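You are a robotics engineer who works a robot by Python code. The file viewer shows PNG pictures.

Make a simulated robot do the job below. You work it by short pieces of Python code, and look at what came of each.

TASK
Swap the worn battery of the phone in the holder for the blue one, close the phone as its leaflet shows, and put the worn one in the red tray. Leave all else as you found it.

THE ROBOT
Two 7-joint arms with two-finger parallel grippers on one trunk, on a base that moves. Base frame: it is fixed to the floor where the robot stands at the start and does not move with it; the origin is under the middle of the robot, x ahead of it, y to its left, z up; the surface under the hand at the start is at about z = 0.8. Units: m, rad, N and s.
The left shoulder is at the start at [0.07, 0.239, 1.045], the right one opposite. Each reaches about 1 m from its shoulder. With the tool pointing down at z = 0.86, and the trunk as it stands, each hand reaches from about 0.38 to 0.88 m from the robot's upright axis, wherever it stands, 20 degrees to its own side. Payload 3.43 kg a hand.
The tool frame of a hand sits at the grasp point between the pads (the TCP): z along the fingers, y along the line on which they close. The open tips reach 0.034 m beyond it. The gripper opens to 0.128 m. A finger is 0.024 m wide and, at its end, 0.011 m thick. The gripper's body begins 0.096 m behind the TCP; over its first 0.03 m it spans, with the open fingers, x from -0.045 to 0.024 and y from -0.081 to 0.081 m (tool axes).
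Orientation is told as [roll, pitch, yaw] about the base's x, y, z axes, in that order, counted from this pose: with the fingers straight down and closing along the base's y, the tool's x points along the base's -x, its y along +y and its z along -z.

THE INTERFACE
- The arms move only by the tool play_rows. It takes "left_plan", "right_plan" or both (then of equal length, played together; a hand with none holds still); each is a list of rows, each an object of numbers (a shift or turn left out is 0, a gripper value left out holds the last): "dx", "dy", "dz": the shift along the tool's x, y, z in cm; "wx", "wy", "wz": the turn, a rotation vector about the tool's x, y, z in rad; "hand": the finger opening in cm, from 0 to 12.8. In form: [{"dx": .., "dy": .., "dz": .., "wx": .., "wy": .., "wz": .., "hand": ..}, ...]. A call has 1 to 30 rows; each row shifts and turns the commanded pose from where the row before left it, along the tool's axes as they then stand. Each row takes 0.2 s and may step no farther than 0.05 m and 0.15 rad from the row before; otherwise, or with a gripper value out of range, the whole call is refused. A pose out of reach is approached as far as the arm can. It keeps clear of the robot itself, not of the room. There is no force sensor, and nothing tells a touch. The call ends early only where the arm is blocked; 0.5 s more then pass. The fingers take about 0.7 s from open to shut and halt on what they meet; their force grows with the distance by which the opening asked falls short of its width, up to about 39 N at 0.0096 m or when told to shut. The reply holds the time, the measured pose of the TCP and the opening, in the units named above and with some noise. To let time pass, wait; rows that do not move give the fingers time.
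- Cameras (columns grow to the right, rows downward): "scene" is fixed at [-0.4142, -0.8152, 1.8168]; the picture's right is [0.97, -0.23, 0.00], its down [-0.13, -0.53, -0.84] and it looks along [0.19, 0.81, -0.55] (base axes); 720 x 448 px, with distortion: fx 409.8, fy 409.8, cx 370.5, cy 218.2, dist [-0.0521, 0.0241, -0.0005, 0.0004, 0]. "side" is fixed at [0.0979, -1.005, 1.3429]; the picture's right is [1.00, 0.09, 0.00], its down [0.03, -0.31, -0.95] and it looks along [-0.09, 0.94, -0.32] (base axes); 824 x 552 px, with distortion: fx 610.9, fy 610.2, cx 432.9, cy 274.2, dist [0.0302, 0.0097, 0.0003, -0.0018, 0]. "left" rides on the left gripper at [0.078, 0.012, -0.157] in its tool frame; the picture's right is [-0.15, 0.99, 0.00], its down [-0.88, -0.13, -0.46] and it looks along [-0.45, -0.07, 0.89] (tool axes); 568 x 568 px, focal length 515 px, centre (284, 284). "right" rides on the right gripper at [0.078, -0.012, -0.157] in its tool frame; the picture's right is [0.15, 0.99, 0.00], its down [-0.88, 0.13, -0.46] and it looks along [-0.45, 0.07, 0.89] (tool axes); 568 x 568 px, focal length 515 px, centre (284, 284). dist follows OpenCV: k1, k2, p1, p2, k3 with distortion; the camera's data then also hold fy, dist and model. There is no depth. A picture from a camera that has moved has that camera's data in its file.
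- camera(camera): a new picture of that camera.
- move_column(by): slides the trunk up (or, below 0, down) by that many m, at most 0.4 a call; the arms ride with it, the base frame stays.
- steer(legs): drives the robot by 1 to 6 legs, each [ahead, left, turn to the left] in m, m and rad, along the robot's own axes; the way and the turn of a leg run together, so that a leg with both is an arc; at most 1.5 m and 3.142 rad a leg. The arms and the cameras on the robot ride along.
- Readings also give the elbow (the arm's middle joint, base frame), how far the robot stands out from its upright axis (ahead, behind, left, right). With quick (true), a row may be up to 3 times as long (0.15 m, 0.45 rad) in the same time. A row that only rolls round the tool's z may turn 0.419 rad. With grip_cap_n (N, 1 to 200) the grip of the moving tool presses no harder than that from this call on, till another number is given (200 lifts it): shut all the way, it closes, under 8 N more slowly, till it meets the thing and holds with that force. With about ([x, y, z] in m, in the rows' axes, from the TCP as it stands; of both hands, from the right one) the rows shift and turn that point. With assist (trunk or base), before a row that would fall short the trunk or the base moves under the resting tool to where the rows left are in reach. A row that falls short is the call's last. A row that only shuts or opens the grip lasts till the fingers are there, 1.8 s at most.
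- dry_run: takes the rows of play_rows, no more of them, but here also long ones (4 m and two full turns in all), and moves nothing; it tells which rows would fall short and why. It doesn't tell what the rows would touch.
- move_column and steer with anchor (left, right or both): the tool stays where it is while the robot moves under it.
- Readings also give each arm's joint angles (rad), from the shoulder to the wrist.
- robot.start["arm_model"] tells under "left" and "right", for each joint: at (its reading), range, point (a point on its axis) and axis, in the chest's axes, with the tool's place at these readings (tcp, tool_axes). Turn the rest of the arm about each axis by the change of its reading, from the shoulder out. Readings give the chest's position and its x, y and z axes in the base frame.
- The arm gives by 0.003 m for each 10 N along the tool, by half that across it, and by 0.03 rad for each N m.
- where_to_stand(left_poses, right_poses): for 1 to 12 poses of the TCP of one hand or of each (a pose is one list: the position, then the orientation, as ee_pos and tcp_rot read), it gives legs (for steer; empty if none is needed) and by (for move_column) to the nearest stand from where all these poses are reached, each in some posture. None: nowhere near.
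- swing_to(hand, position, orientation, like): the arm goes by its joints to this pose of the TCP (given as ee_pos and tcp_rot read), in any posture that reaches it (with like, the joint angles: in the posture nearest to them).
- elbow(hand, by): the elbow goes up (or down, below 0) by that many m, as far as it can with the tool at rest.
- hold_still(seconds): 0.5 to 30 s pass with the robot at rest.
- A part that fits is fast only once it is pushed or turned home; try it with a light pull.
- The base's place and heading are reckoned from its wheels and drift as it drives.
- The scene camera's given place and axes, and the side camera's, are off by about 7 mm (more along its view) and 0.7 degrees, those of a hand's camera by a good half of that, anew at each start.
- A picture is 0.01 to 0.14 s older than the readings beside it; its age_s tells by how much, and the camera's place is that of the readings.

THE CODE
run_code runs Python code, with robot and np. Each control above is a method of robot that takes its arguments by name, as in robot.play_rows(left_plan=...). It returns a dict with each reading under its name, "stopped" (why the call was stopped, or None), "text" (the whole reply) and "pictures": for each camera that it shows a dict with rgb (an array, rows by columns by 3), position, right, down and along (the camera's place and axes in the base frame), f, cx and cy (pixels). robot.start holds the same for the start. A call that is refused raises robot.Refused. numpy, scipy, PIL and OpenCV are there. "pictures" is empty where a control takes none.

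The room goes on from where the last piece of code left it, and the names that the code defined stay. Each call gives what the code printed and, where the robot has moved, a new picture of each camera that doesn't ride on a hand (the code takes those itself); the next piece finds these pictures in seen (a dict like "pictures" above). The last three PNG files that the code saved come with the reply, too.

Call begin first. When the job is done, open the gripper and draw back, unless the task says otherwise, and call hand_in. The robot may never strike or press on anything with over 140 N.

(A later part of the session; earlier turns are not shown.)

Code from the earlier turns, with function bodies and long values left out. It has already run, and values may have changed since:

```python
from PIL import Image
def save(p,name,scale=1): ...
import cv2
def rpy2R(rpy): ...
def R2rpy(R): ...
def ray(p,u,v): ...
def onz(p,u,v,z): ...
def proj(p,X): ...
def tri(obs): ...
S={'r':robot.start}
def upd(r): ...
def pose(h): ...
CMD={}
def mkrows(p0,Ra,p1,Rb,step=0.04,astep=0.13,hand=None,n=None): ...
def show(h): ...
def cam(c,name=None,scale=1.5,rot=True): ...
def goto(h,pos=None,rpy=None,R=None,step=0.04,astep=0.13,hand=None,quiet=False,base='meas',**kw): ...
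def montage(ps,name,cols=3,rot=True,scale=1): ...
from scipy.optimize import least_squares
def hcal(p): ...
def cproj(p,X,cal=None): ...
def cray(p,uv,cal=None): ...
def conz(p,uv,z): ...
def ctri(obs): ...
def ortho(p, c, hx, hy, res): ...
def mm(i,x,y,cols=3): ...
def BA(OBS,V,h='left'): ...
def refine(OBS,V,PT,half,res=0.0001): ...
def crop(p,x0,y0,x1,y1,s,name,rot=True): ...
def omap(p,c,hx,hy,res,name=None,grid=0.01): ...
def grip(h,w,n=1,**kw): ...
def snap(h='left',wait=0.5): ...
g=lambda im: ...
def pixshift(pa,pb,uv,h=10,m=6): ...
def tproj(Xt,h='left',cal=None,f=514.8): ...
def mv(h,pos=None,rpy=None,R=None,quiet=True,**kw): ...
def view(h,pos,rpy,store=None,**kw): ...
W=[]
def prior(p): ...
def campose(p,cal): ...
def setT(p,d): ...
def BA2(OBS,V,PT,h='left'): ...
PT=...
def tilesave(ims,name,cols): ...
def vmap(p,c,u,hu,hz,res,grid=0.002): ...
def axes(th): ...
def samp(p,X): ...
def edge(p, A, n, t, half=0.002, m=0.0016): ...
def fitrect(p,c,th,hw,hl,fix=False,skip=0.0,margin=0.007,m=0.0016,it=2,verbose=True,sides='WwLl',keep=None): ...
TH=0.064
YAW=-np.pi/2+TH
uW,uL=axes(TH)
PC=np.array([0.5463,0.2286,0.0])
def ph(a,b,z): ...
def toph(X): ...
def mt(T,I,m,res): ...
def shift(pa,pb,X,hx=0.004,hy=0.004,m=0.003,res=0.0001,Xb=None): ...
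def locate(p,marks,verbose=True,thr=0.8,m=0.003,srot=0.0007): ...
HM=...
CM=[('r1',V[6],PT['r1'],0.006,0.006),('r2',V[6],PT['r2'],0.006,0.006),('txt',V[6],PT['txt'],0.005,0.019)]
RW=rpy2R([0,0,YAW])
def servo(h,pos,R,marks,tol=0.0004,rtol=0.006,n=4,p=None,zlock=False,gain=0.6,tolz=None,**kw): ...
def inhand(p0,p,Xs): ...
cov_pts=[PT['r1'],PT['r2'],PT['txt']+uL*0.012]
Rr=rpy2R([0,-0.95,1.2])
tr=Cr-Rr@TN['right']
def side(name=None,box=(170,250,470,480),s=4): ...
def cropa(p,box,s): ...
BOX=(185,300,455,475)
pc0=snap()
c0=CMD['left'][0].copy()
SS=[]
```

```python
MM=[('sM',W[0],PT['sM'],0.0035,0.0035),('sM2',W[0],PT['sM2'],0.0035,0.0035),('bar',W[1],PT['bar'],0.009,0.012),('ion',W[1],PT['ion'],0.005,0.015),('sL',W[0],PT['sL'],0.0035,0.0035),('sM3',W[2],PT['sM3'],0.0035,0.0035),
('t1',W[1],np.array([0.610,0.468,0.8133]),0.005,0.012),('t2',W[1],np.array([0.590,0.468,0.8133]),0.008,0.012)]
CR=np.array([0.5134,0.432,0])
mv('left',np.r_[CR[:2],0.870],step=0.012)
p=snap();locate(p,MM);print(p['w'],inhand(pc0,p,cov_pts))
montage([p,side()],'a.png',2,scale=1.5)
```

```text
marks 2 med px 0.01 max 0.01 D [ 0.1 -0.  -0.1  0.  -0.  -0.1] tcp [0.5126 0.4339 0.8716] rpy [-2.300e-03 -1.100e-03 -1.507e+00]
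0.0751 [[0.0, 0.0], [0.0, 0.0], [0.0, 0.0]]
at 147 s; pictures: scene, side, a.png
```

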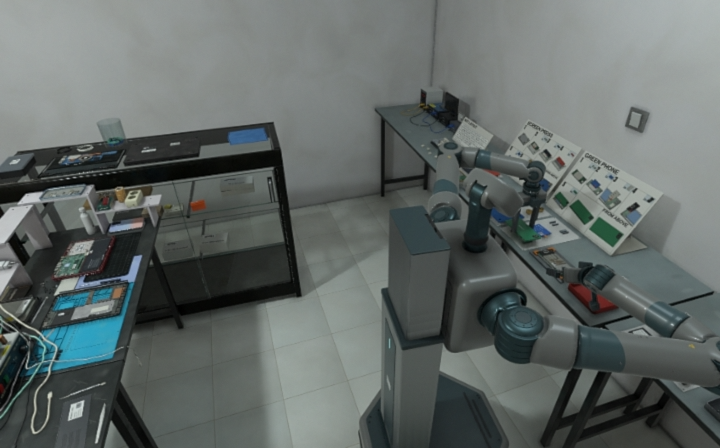

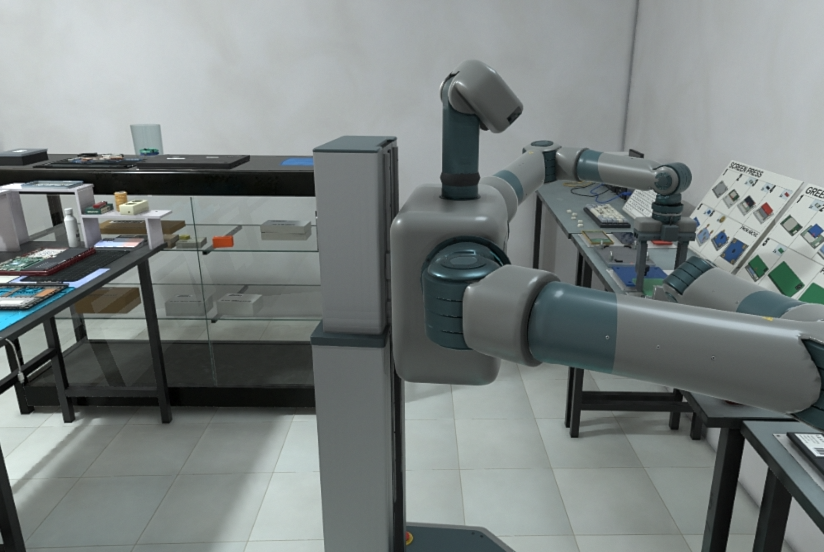

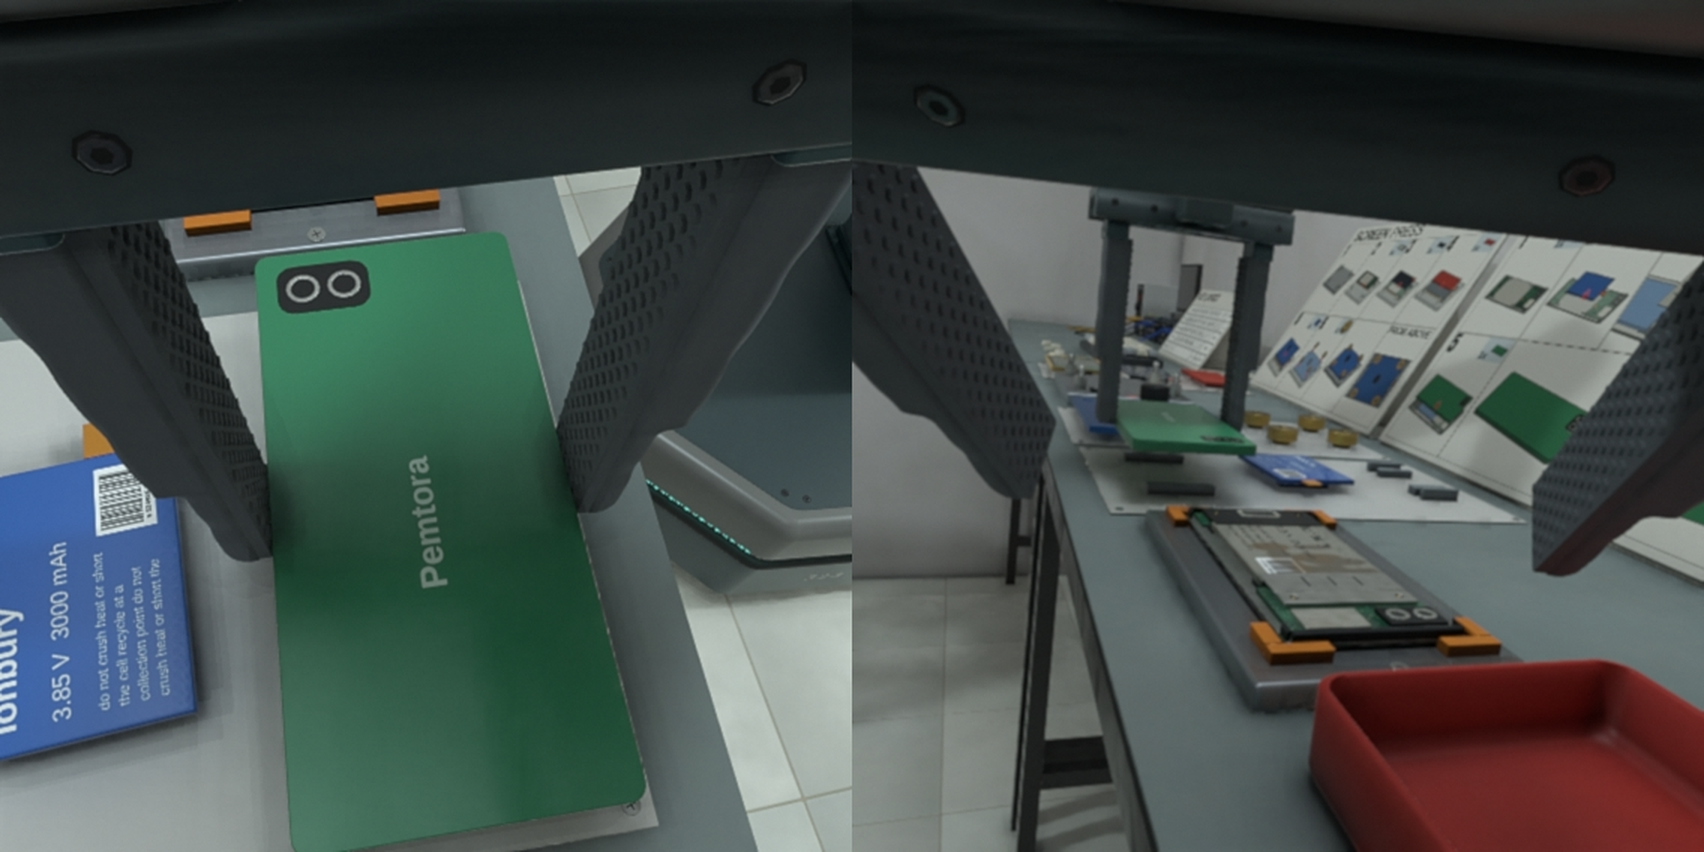

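```python
MM+=[('t1b',W[0],np.array([0.610,0.468,0.8133]),0.005,0.012),('t2b',W[0],np.array([0.590,0.468,0.8133]),0.008,0.012),('t3',W[0],np.array([0.595,0.442,0.8133]),0.008,0.008),('t4',W[0],np.array([0.614,0.442,0.8133]),0.005,0.008)]
mv('left',np.r_[CR[:2]+[0.0005,-0.001],0.852],step=0.005)
SS=[]
for z in (0.847,0.8445,0.842,0.840,0.838,0.8365):
    mv('left',np.r_[CMD['left'][0][:2],z],step=0.001)
    p=snap();locate(p,MM);ih=inhand(pc0,p,cov_pts);lag=p['T'][0][2]-z;print(z,'lag %.1f'%(lag*1000),p['w'],ih);SS.append(side())
    if lag>0.0016 or abs(np.array(ih)).max()>0.7: break
tilesave([cropa(s,(150,270,330,360),5) for s in SS],'a.png',2)
```

```text
marks 2 med px 0.00 max 0.01 D [ 0.   0.5 -0.1  0.   0.   0.1] tcp [0.5127 0.4321 0.8487] rpy [-2.800e-03 -8.000e-04 -1.505e+00]
0.847 lag 1.7 0.0751 [[0.0, 0.0], [0.0, 0.0], [0.0, 0.0]]
at 151 s; pictures: scene, side, a.png
```

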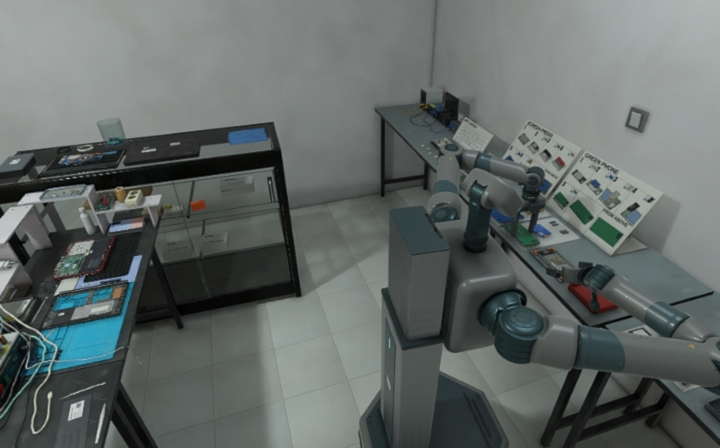

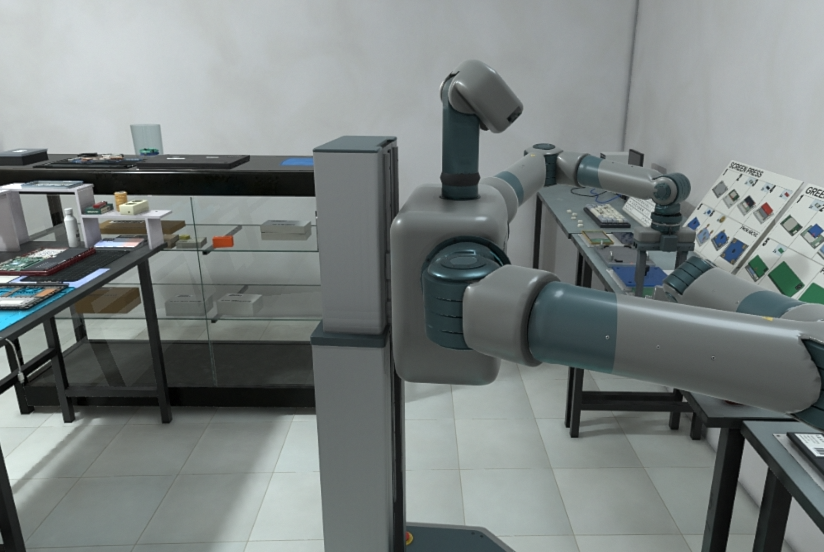

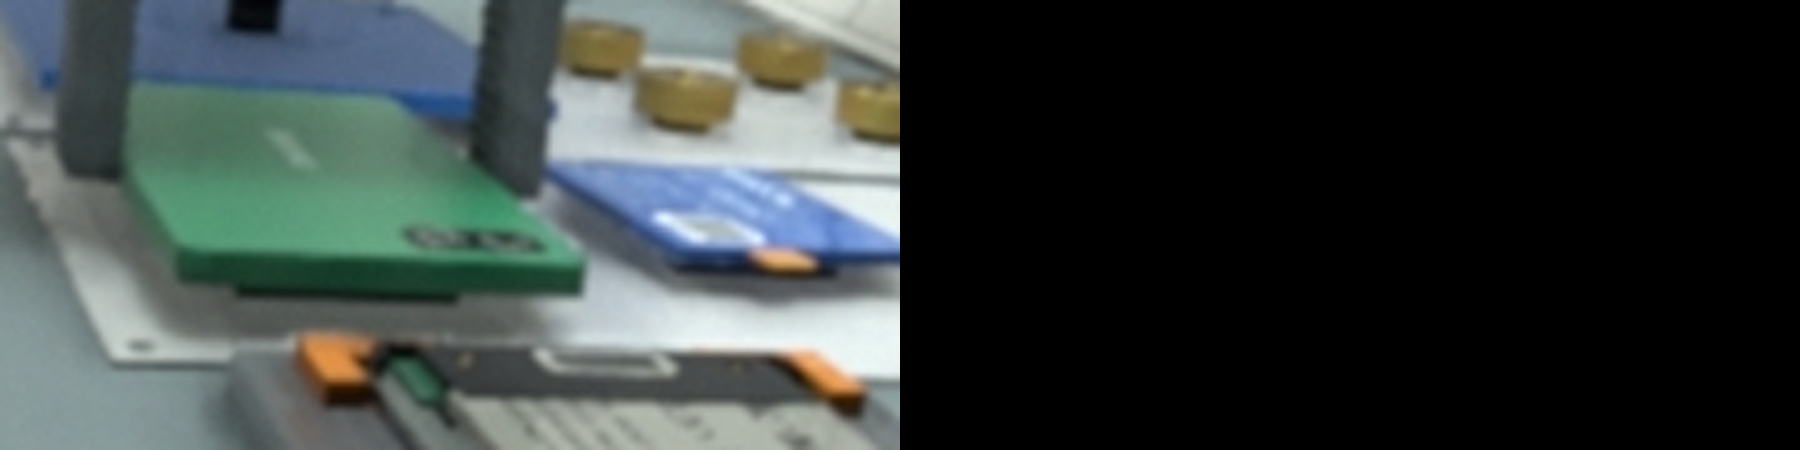

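```python
SS=[]
for z in (0.8445,0.842,0.840,0.838,0.8365,0.835,0.8335):
    mv('left',np.r_[CMD['left'][0][:2],z],step=0.001)
    p=snap();locate(p,MM);ih=inhand(pc0,p,cov_pts);lag=p['T'][0][2]-z;print(z,'lag %.1f'%(lag*1000),p['w'],ih);SS.append(side())
    if lag>0.003 or abs(np.array(ih)).max()>0.7: break
tilesave([cropa(s,(150,270,330,360),5) for s in SS],'a.png',2)
```

```text
marks 2 med px 0.00 max 0.01 D [ 0.3  0.8 -0.   0.  -0.   0.1] tcp [0.5136 0.4319 0.8457] rpy [-0.0019 -0.0018 -1.5061]
0.8445 lag 1.2 0.0751 [[0.0, 0.0], [0.0, 0.0], [0.0, 0.0]]
 marks 2 med px 0.02 max 0.03 D [ 0.5  0.5  0.3  0.  -0.   0. ] tcp [0.5127 0.4322 0.8438] rpy [-9.0000e-04 -1.2000e-03 -1.5057e+00]
0.842 lag 1.8 0.0751 [[0.0, 0.0], [0.0, 0.0], [0.0, 0.0]]
 marks 3 med px 0.00 max 0.02 D [-0.4  0.5  0.3 -0.   0.  -0.1] tcp [0.513  0.4322 0.8411] rpy [-1.3000e-03 -8.0000e-04 -1.5063e+00]
0.84 lag 1.1 0.0751 [[0.0, 0.0], [0.0, 0.0], [0.0, 0.0]]
 marks 3 med px 0.07 max 0.21 D [ 1.   1.5  0.2  0.1 -0.1 -1.1] tcp [0.5134 0.4322 0.8392] rpy [-2.3000e-03 -8.0000e-04 -1.5067e+00]
0.838 lag 1.2 0.0751 [[0.0, 0.0], [0.0, 0.0], [0.0, 0.0]]
 marks 3 med px 0.05 max 0.15 D [ 1.   1.4  0.3  0.1 -0.1 -1.4] tcp [0.5132 0.4322 0.8392] rpy [-1.4000e-03  0.0000e+00 -1.5071e+00]
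0.8365 lag 2.7 0.0751 [[0.0, 0.0], [0.0, 0.0], [0.0, 0.0]]
 marks 3 med px 0.02 max 0.04 D [ 1.1  1.4  0.3  0.1 -0.1 -0.9] tcp [0.5132 0.4321 0.8391] rpy [-1.4000e-03 -0.0000e+00 -1.5065e+00]
0.835 lag 4.1 0.0751 [[0.0, 0.0], [0.0, 0.0], [0.0, 0.0]]
at 158 s; pictures: scene, side, a.png
```

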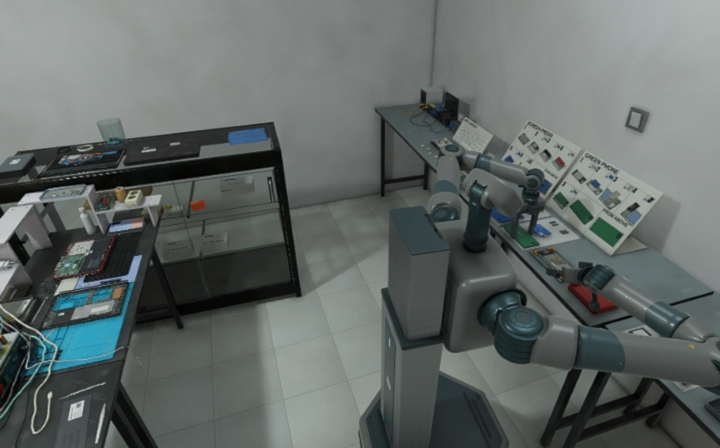

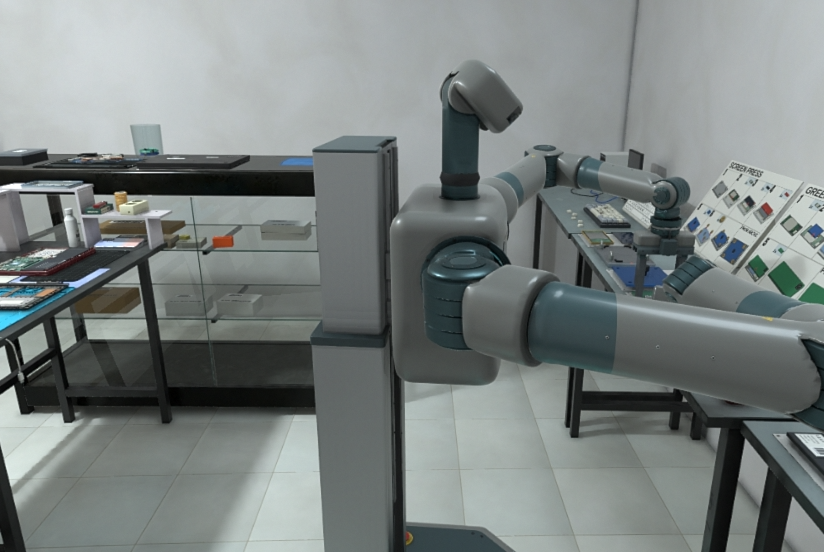

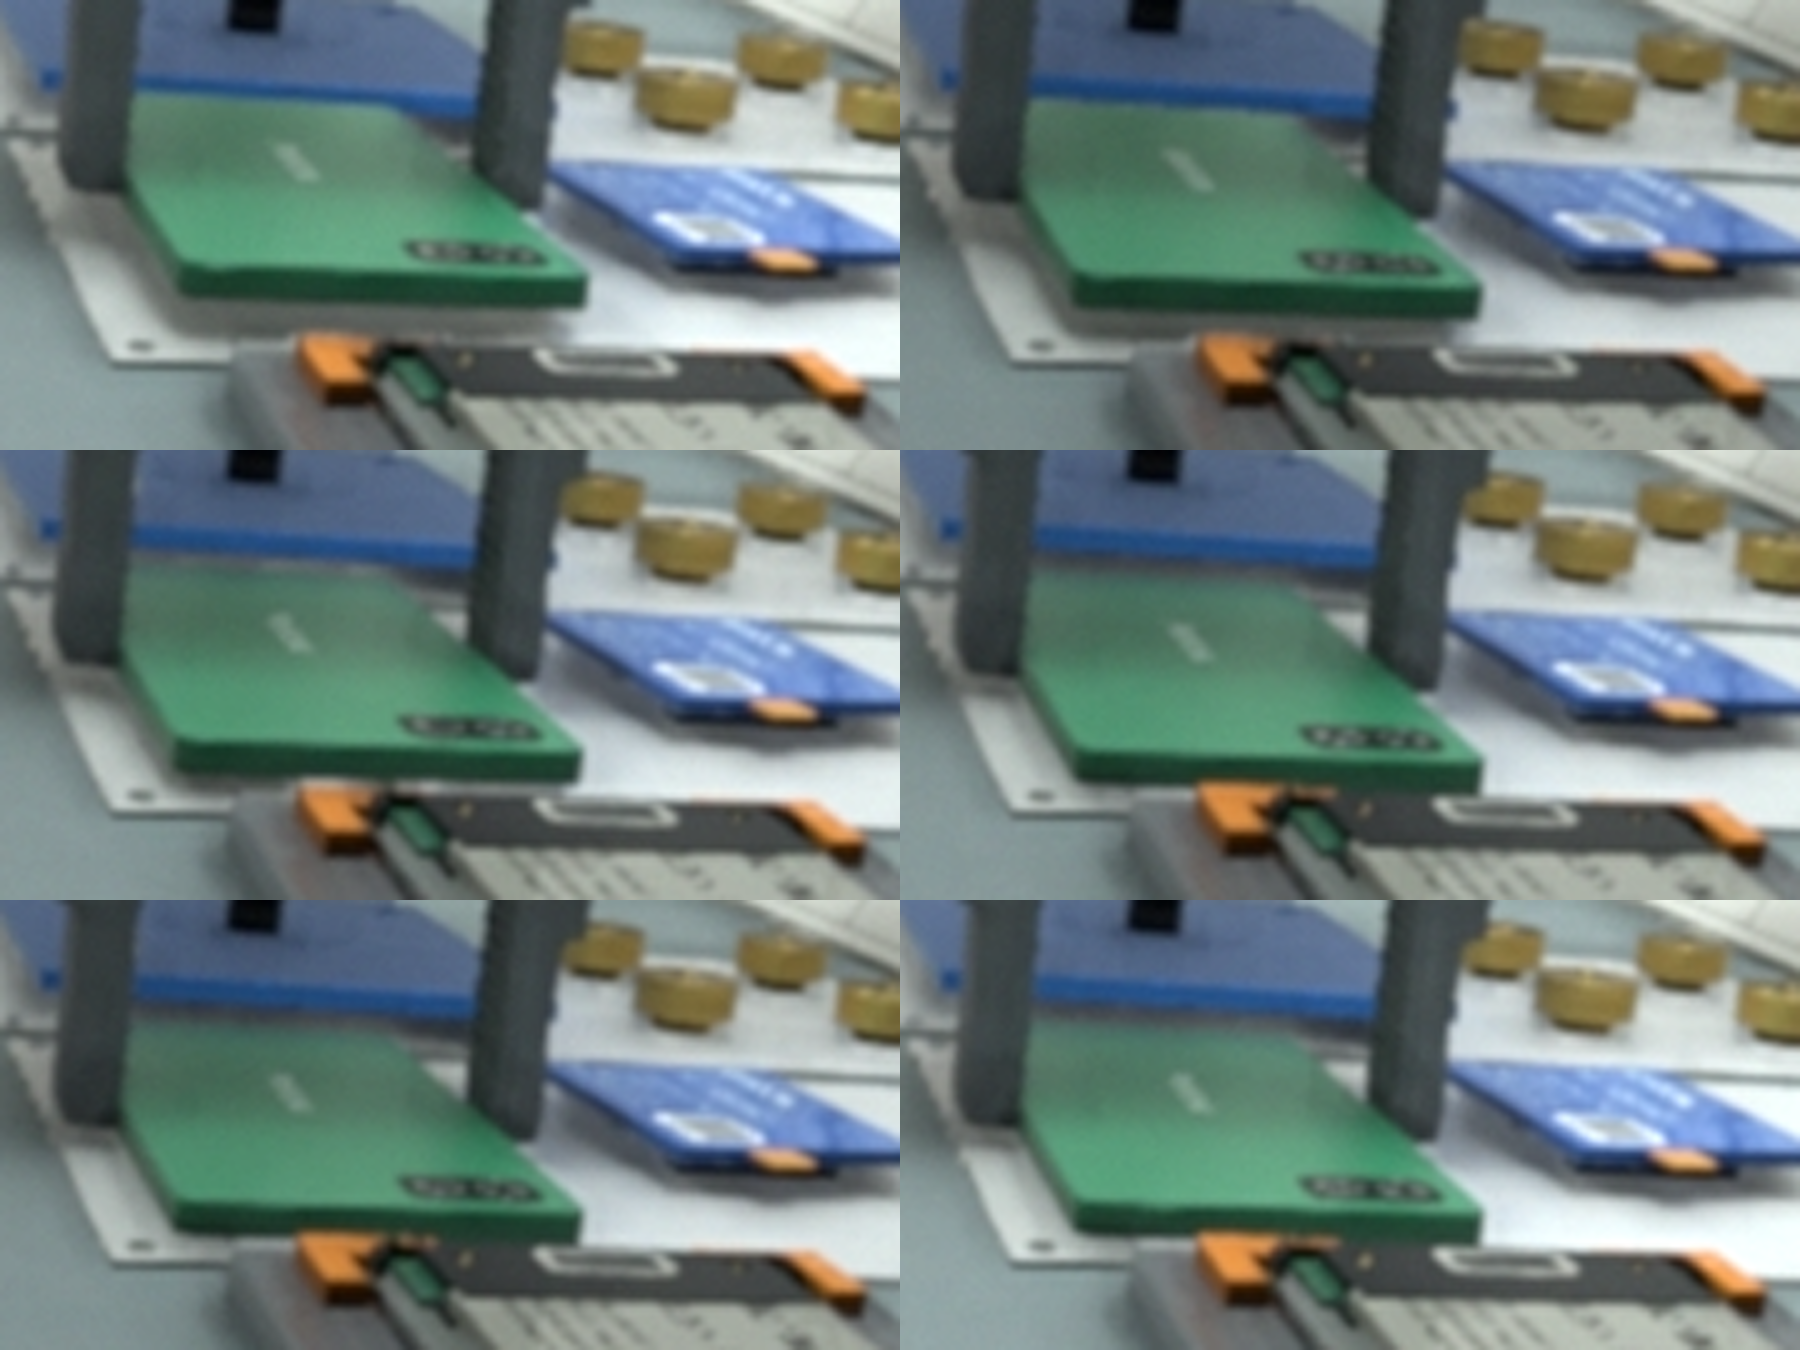

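```python
mv('left',np.r_[CMD['left'][0][:2],0.8377],step=0.001)
pcr=snap();locate(pcr,MM);CMD_coverrest=(CMD['left'][0].copy(),CMD['left'][1].copy())
grip('left',8.8)
pcr2=snap();print(inhand(pc0,pcr2,cov_pts),pcr2['w'])
mv('left',CMD['left'][0]+[0,0,0.02],step=0.005)
mv('left',CMD['left'][0]+[0,0,0.03])
pcr3=snap()
mv('right',tr+[-0.02,-0.06,0.03],R=Rr)
O=[]
view('left',ph(0,0.02,0.91),[0,0,YAW],O,hand=11)
view('left',ph(0,0.03,0.868),[0,0,YAW],O)
view('left',ph(0,-0.02,0.868),[0,0,YAW],O)
view('left',ph(0,0.0,0.885),[0,-0.4,YAW],O)
montage(O,'a.png',2,scale=1.5)
```

```text
marks 4 med px 0.04 max 0.23 D [ 0.2  0.5  0.1  0.4 -0.2 -0.2] tcp [0.5126 0.4313 0.8398] rpy [-1.4000e-03 -1.6000e-03 -1.5056e+00]
[[0.75, -0.5], [0.88, -0.5], [1.12, -0.12]] 0.0882
[0.545  0.2486 0.91  ] [-2.1  0.7  2.7  4.9  1.3  2.8]
[0.5444 0.2585 0.868 ] [-2.8  1.4  2.9  4.9  1.3  2.8]
[0.5476 0.2086 0.868 ] [-1.7  1.   1.9  4.9  1.3  2.8]
[0.5463 0.2286 0.885 ] [ 0.2 -0.1  2.9  3.   0.2  1.8]
at 172 s; pictures: scene, side, a.png
```

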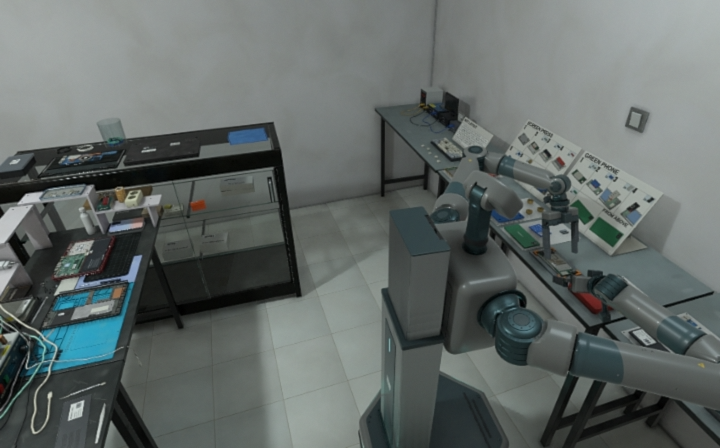

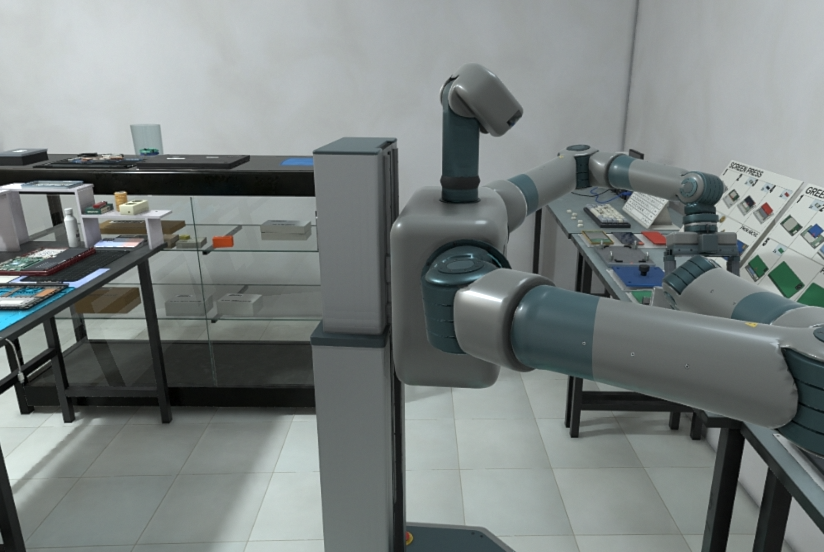

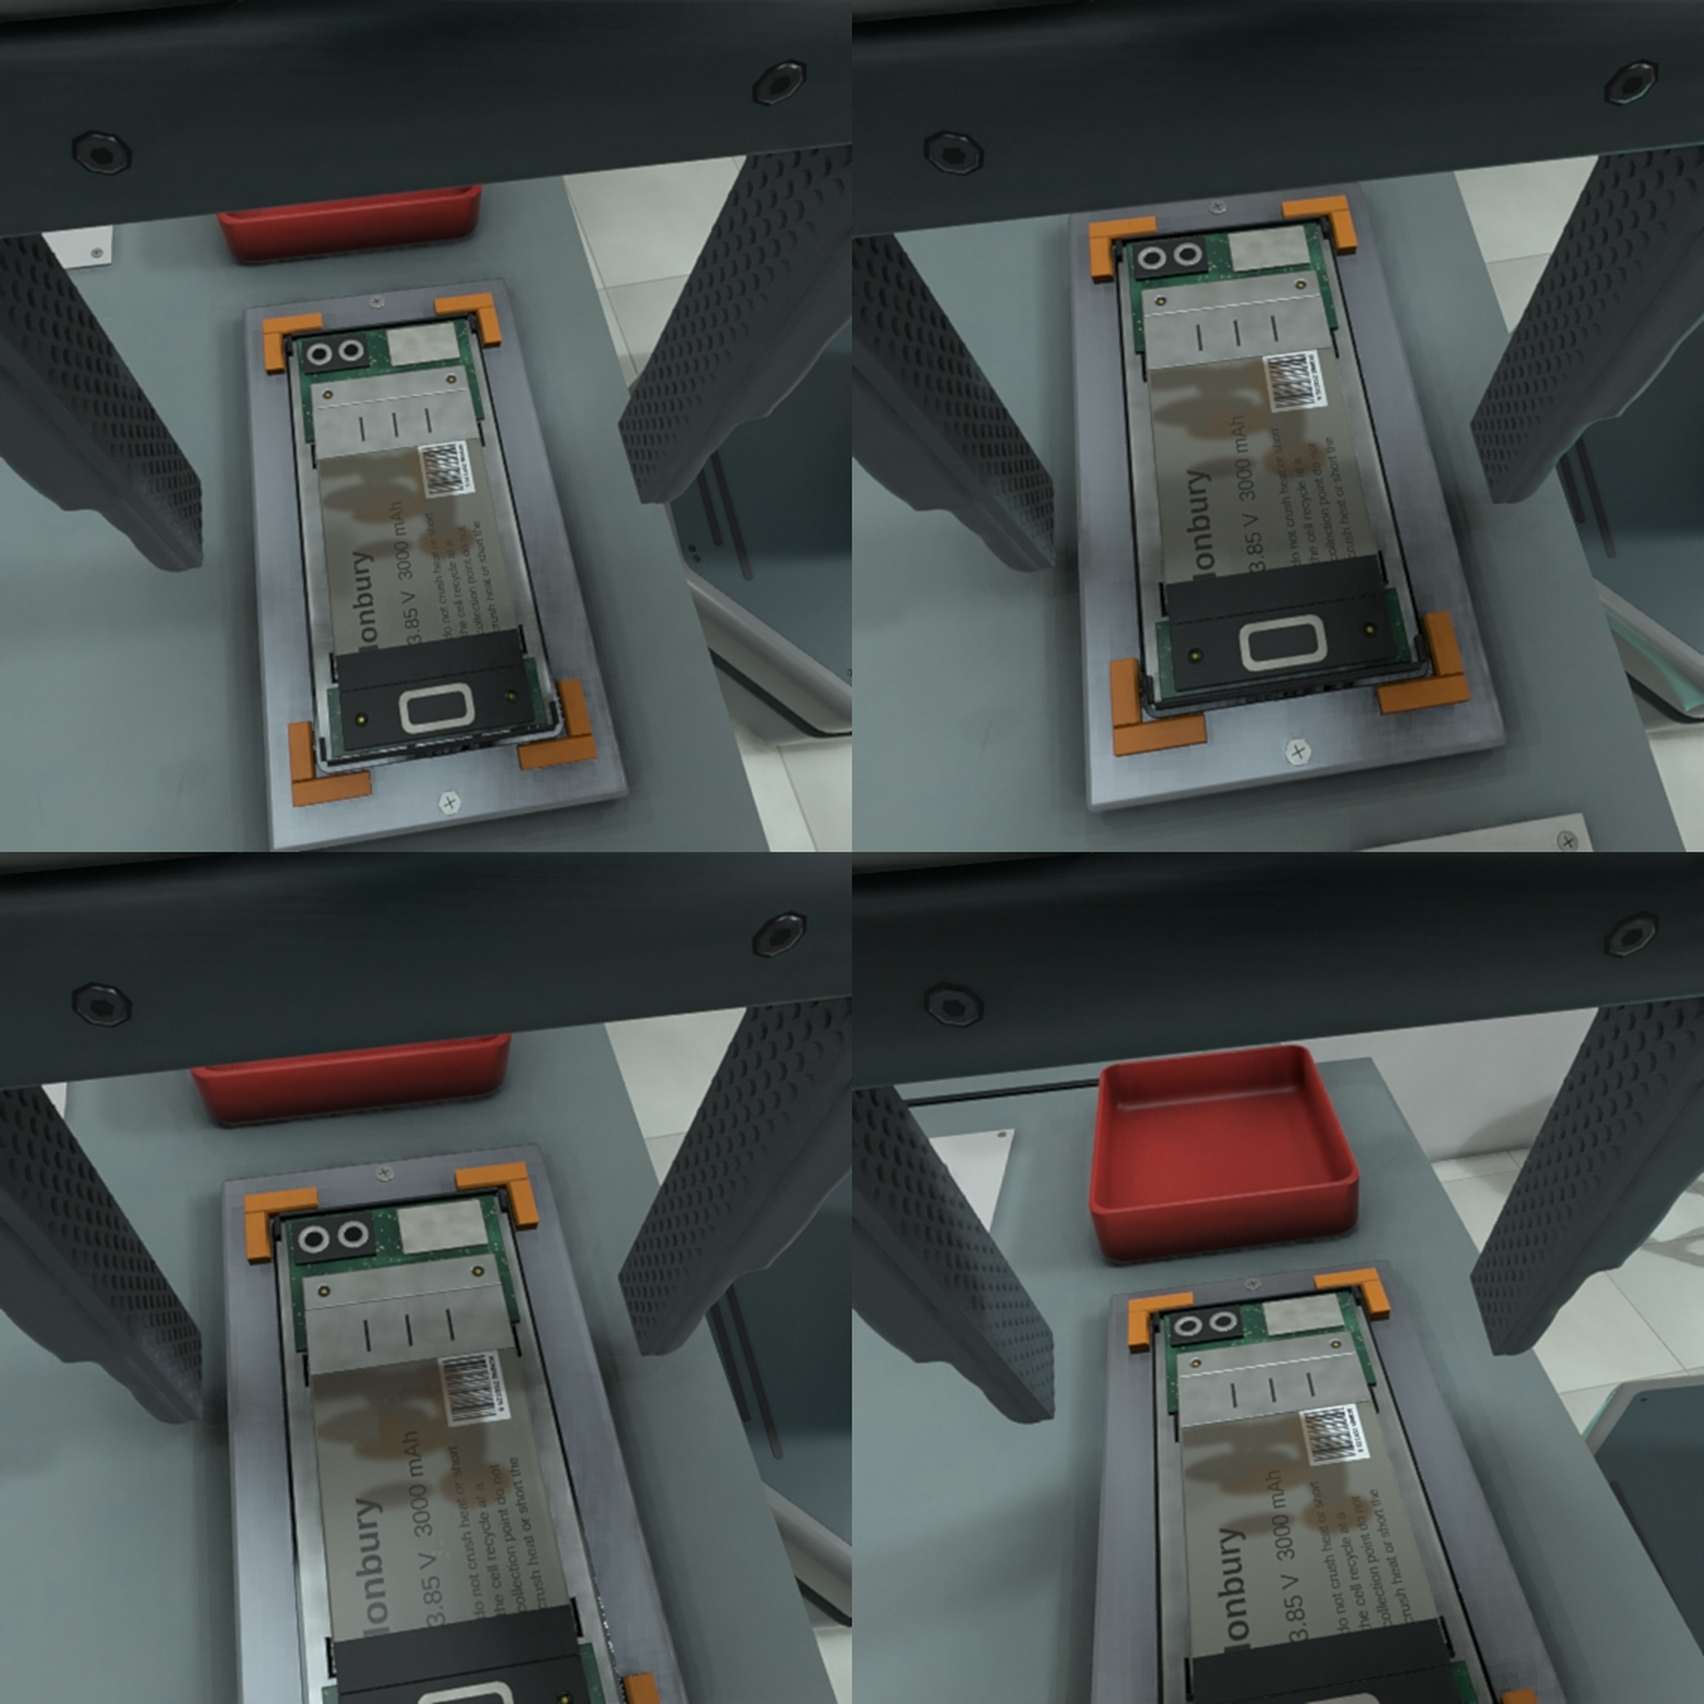

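```python
mv('left',ph(0,0,0.91),R=RW,hand=12.8)
view('left',ph(0,0,0.885),[0,0,TH],O)
view('left',ph(-0.01,0.04,0.875),[0,-0.65,TH],O)
view('left',ph(-0.01,-0.03,0.875),[0,-0.65,TH],O)
mv('left',ph(0,0,0.91),[0,0,TH])
mv('left',ph(0,0,0.91),R=RW)
view('left',ph(0.0,0.02,0.90),[-0.55,0,YAW],O)
mv('left',ph(0,0.02,0.91),R=RW)
montage(O[4:],'a.png',2,scale=1.5)
```

```text
[0.5463 0.2286 0.885 ] [-0.3  0.1  2.9 -0.3  5.   1. ]
[0.5338 0.2679 0.875 ] [-0.3  1.1  1.4  4.  -0.7  5. ]
[0.5382 0.198  0.875 ] [1.7 2.3 1.7 3.1 2.2 2.4]
[0.545  0.2486 0.9   ] [-0.2  0.7  2.4  4.9  1.3  0.8]
at 190 s; pictures: scene, side, a.png
```

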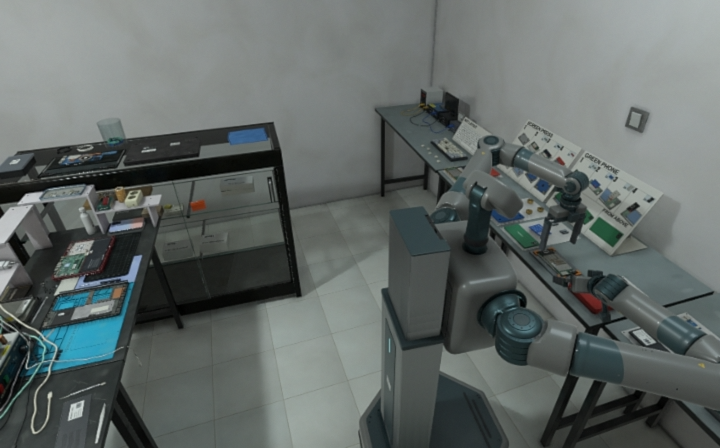

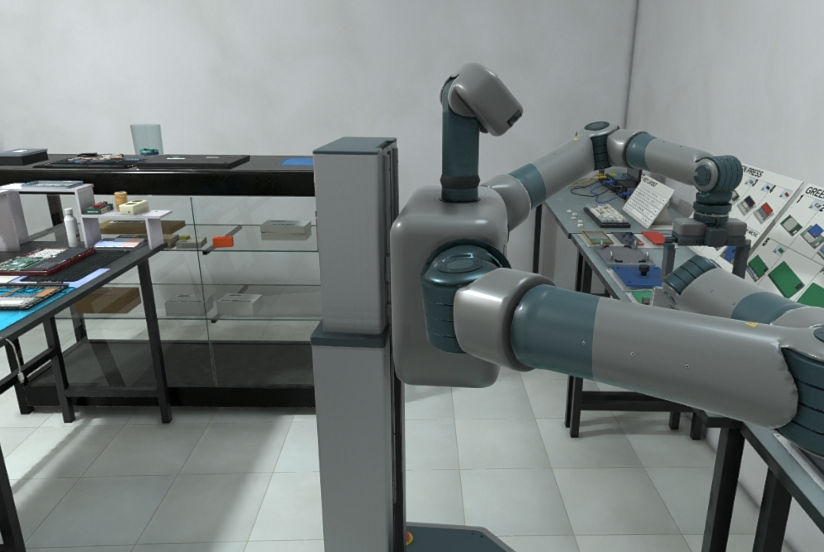

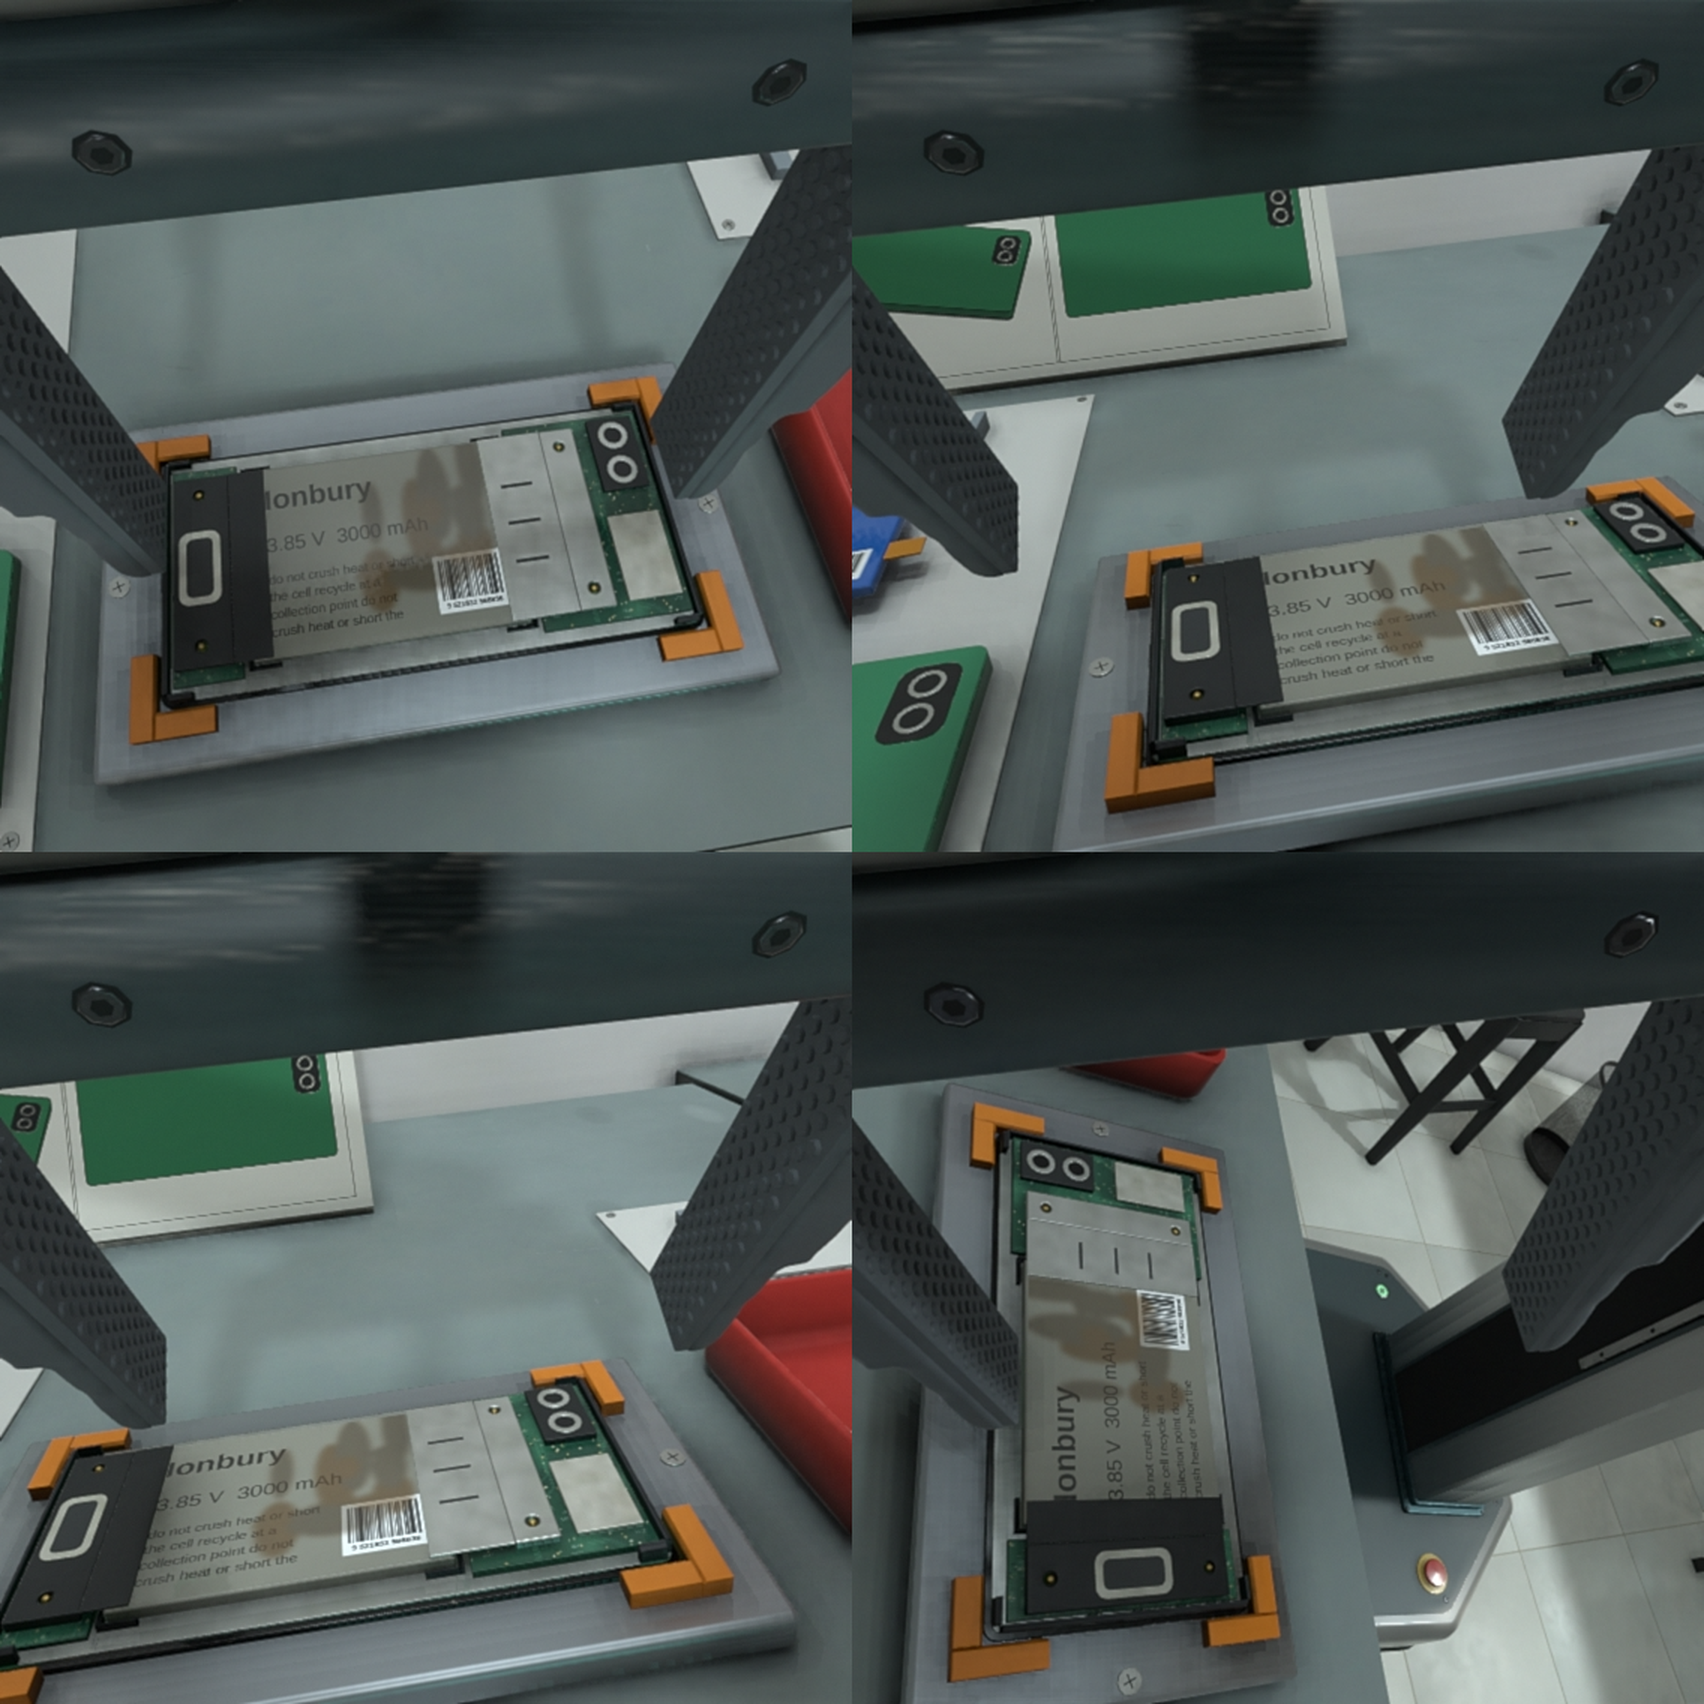

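```python
def m15(x,y): return np.array([567-((x+0.5)/1.5-0.5),567-((y+0.5)/1.5-0.5)])
for p in O[:4]: locate(p,HM)
for p in O[4:]: locate(p,HM[:2],thr=0.6)
feat={'slot':((395,424),0.8175,0.014,0.007),'pinA':((328,394),0.8175,0.003,0.003),'pinB':((451,379),0.8175,0.003,0.003),
'ring':((437,707),0.8175,0.012,0.008),'pinC':((361,719),0.8175,0.003,0.003),'pinD':((511,696),0.8175,0.003,0.003),
'obar':((447,476),0.8165,0.009,0.008),'oion':((364,590),0.8165,0.005,0.011),'omah':((400,530),0.8165,0.004,0.012),'cam1':((319,354),0.817,0.005,0.005),'cam2':((351,350),0.817,0.005,0.005),'can':((423,343),0.815,0.013,0.009)}
PO={k:conz(O[0],m15(*v[0]),v[1]) for k,v in feat.items()};HO={k:v[2:] for k,v in feat.items()}
PO['sR']=PT['sR'];PO['sL']=PT['sL'];HO['sR']=HO['sL']=(0.0035,0.0035)
OO={}
for k,X in PO.items():
    OO[k]={}
    for i,p in enumerate(O):
        d,mx=shift(O[0],p,X,*HO[k],m=0.004)
        if mx>0.7: OO[k][i]=cproj(p,X+np.r_[d,0])
def BA3(OBS,V,PT,fixed):
    ks=list(OBS);n=len(ks);byv={}
    for j,k in enumerate(ks):
        for i,uv in OBS[k].items(): byv.setdefault(i,[]).append((j,uv))
    def f(x):
        X=x[:3*n].reshape(-1,3);D=x[3*n:].reshape(-1,6);res=[]
        for i,l in byv.items():
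            setT(V[i],D[i]);res+=list(((cproj(V[i],X[[j for j,_ in l]])-np.array([uv for _,uv in l]))/0.2).ravel())
        f.n=len(res)
        for j,k in enumerate(ks): res+=list((X[j]-(fixed[k] if k in fixed else PT[k]))/(0.00003 if k in fixed else 0.01))
        return np.r_[res,(D/np.array([.0006]*3+[.0006,.0006,.001])).ravel()]
    s=least_squares(f,np.r_[np.ravel([PT[k] for k in ks]),np.ravel([p.get('D',np.zeros(6)) for p in V])],x_scale=1e-3,loss='soft_l1',max_nfev=25)
    r=f(s.x)
    for p,d in zip(V,s.x[3*n:].reshape(-1,6)): p['D']=d
    print('rms',0.2*np.sqrt(np.mean(r[:f.n]**2)).round(3))
    return {k:s.x[3*j:3*j+3] for j,k in enumerate(ks)}
FX={k:PT[k] for k in('sR','sL')}
PO=BA3(OO,O,PO,FX)
for it in range(2):
    refine(OO,O,PO,HO);PO=BA3(OO,O,PO,FX)
for k in PO: print(k,(toph(PO[k])*1000).round(2),len(OO[k]))
def pmap(p,a,b,z,ha,hb,res,grid=0.005,gain=1.3):
    # phone frame map: up=+a, right=-b
    na=int(round(2*ha/res))+1;nb=int(round(2*hb/res))+1
    A=a+ha-res*np.arange(na);B=b+hb-res*np.arange(nb)
    X=PC+A[:,None,None]*uW+B[None,:,None]*uL+np.array([0,0,z])
    im=np.clip(255*(np.clip(samp(p,X)[0],0,255)/255)**(1/gain),0,255).astype(np.uint8)
    if grid:
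        for x in np.arange(np.ceil((a-ha)/grid),np.floor((a+ha)/grid)+1)*grid:
            r_=int(round((a+ha-x)/res))
            for y in np.arange(np.ceil((b-hb)/grid),np.floor((b+hb)/grid)+1)*grid:
                c_=int(round((b+hb-y)/res));cv2.circle(im,(c_,r_),1,(255,255,0),-1)
                if x-grid<a-ha-1e-9: cv2.putText(im,'%d'%round(y*1000),(c_-10,na-4),0,0.4,(255,255,0),1)
            cv2.putText(im,'%d'%round(x*1000),(2,r_+4),0,0.4,(255,255,0),1)
    return im
Image.fromarray(pmap(O[1],0,0,0.8175,0.048,0.088,0.0001)).save('a.png')
```

```text
marks 13 med px 0.16 max 0.68 D [ 1.1  0.3  0.2 -0.2 -0.1 -0.3] tcp [0.5433 0.249  0.9132] rpy [-5.0000e-04  2.8000e-03 -1.5052e+00]
 marks 13 med px 0.16 max 1.01 D [ 0.5  0.1 -0.5 -0.2  0.1  0.3] tcp [0.5422 0.2597 0.8702] rpy [-1.0000e-03  2.9000e-03 -1.5045e+00]
 marks 8 med px 0.16 max 0.37 D [ 0.5 -0.3  0.7 -0.  -0.1 -1.3] tcp [0.5461 0.2088 0.8697] rpy [-1.1000e-03  4.1000e-03 -1.5057e+00]
 marks 6 med px 0.30 max 0.81 D [ 0.6  0.1 -0.5  0.2  0.  -0.4] tcp [0.5466 0.2284 0.8871] rpy [-1.2000e-03 -3.9870e-01 -1.5051e+00]
 marks 2 med px 0.02 max 0.02 D [-0.   0.4 -0.7 -0.  -0.   0.5] tcp [0.5464 0.229  0.887 ] rpy [-0.001   0.0052  0.0648]
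 marks 1 med px 0.01 max 0.01 D [ 0.   0.8  0.3  0.  -0.   0. ] tcp [0.534  0.2691 0.8767] rpy [ 0.0038 -0.65    0.0654]
 marks 1 med px 0.00 max 0.01 D [-0.2  0.2 -0.3  0.   0.  -0. ] tcp [0.5398 0.2003 0.8764] rpy [ 0.0058 -0.649   0.0629]
 marks 2 med px 0.01 max 0.02 D [ 0.4 -0.1  0.1  0.  -0.   0.3] tcp [0.5448 0.2488 0.9023] rpy [-0.5518  0.0049 -1.5053]
rms 0.0736
rms 0.05460000000000001
rms 0.052000000000000005
slot [-1.0000e-02 -3.1690e+01  8.1772e+02] 8
pinA [ 22.85 -47.77 817.44] 8
pinB [-23.09 -47.72 817.42] 8
ring [-1.2000e-01  6.6050e+01  8.1781e+02] 6
pinC [ 23.02  66.11 817.57] 6
pinD [-22.96  66.22 817.66] 6
obar [-15.37  -9.19 816.95] 8
oion [ 17.81  26.78 816.92] 8
omah [  3.51   8.1  816.95] 8
cam1 [ 24.63 -65.59 817.61] 8
cam2 [ 12.46 -65.61 817.61] 8
can [-15.22 -65.42 816.56] 7
sR [-2.600e-01 -9.204e+01  8.103e+02] 6
sL [-8.0000e-02  9.2120e+01  8.1042e+02] 5
at 190 s; pictures: a.png
```

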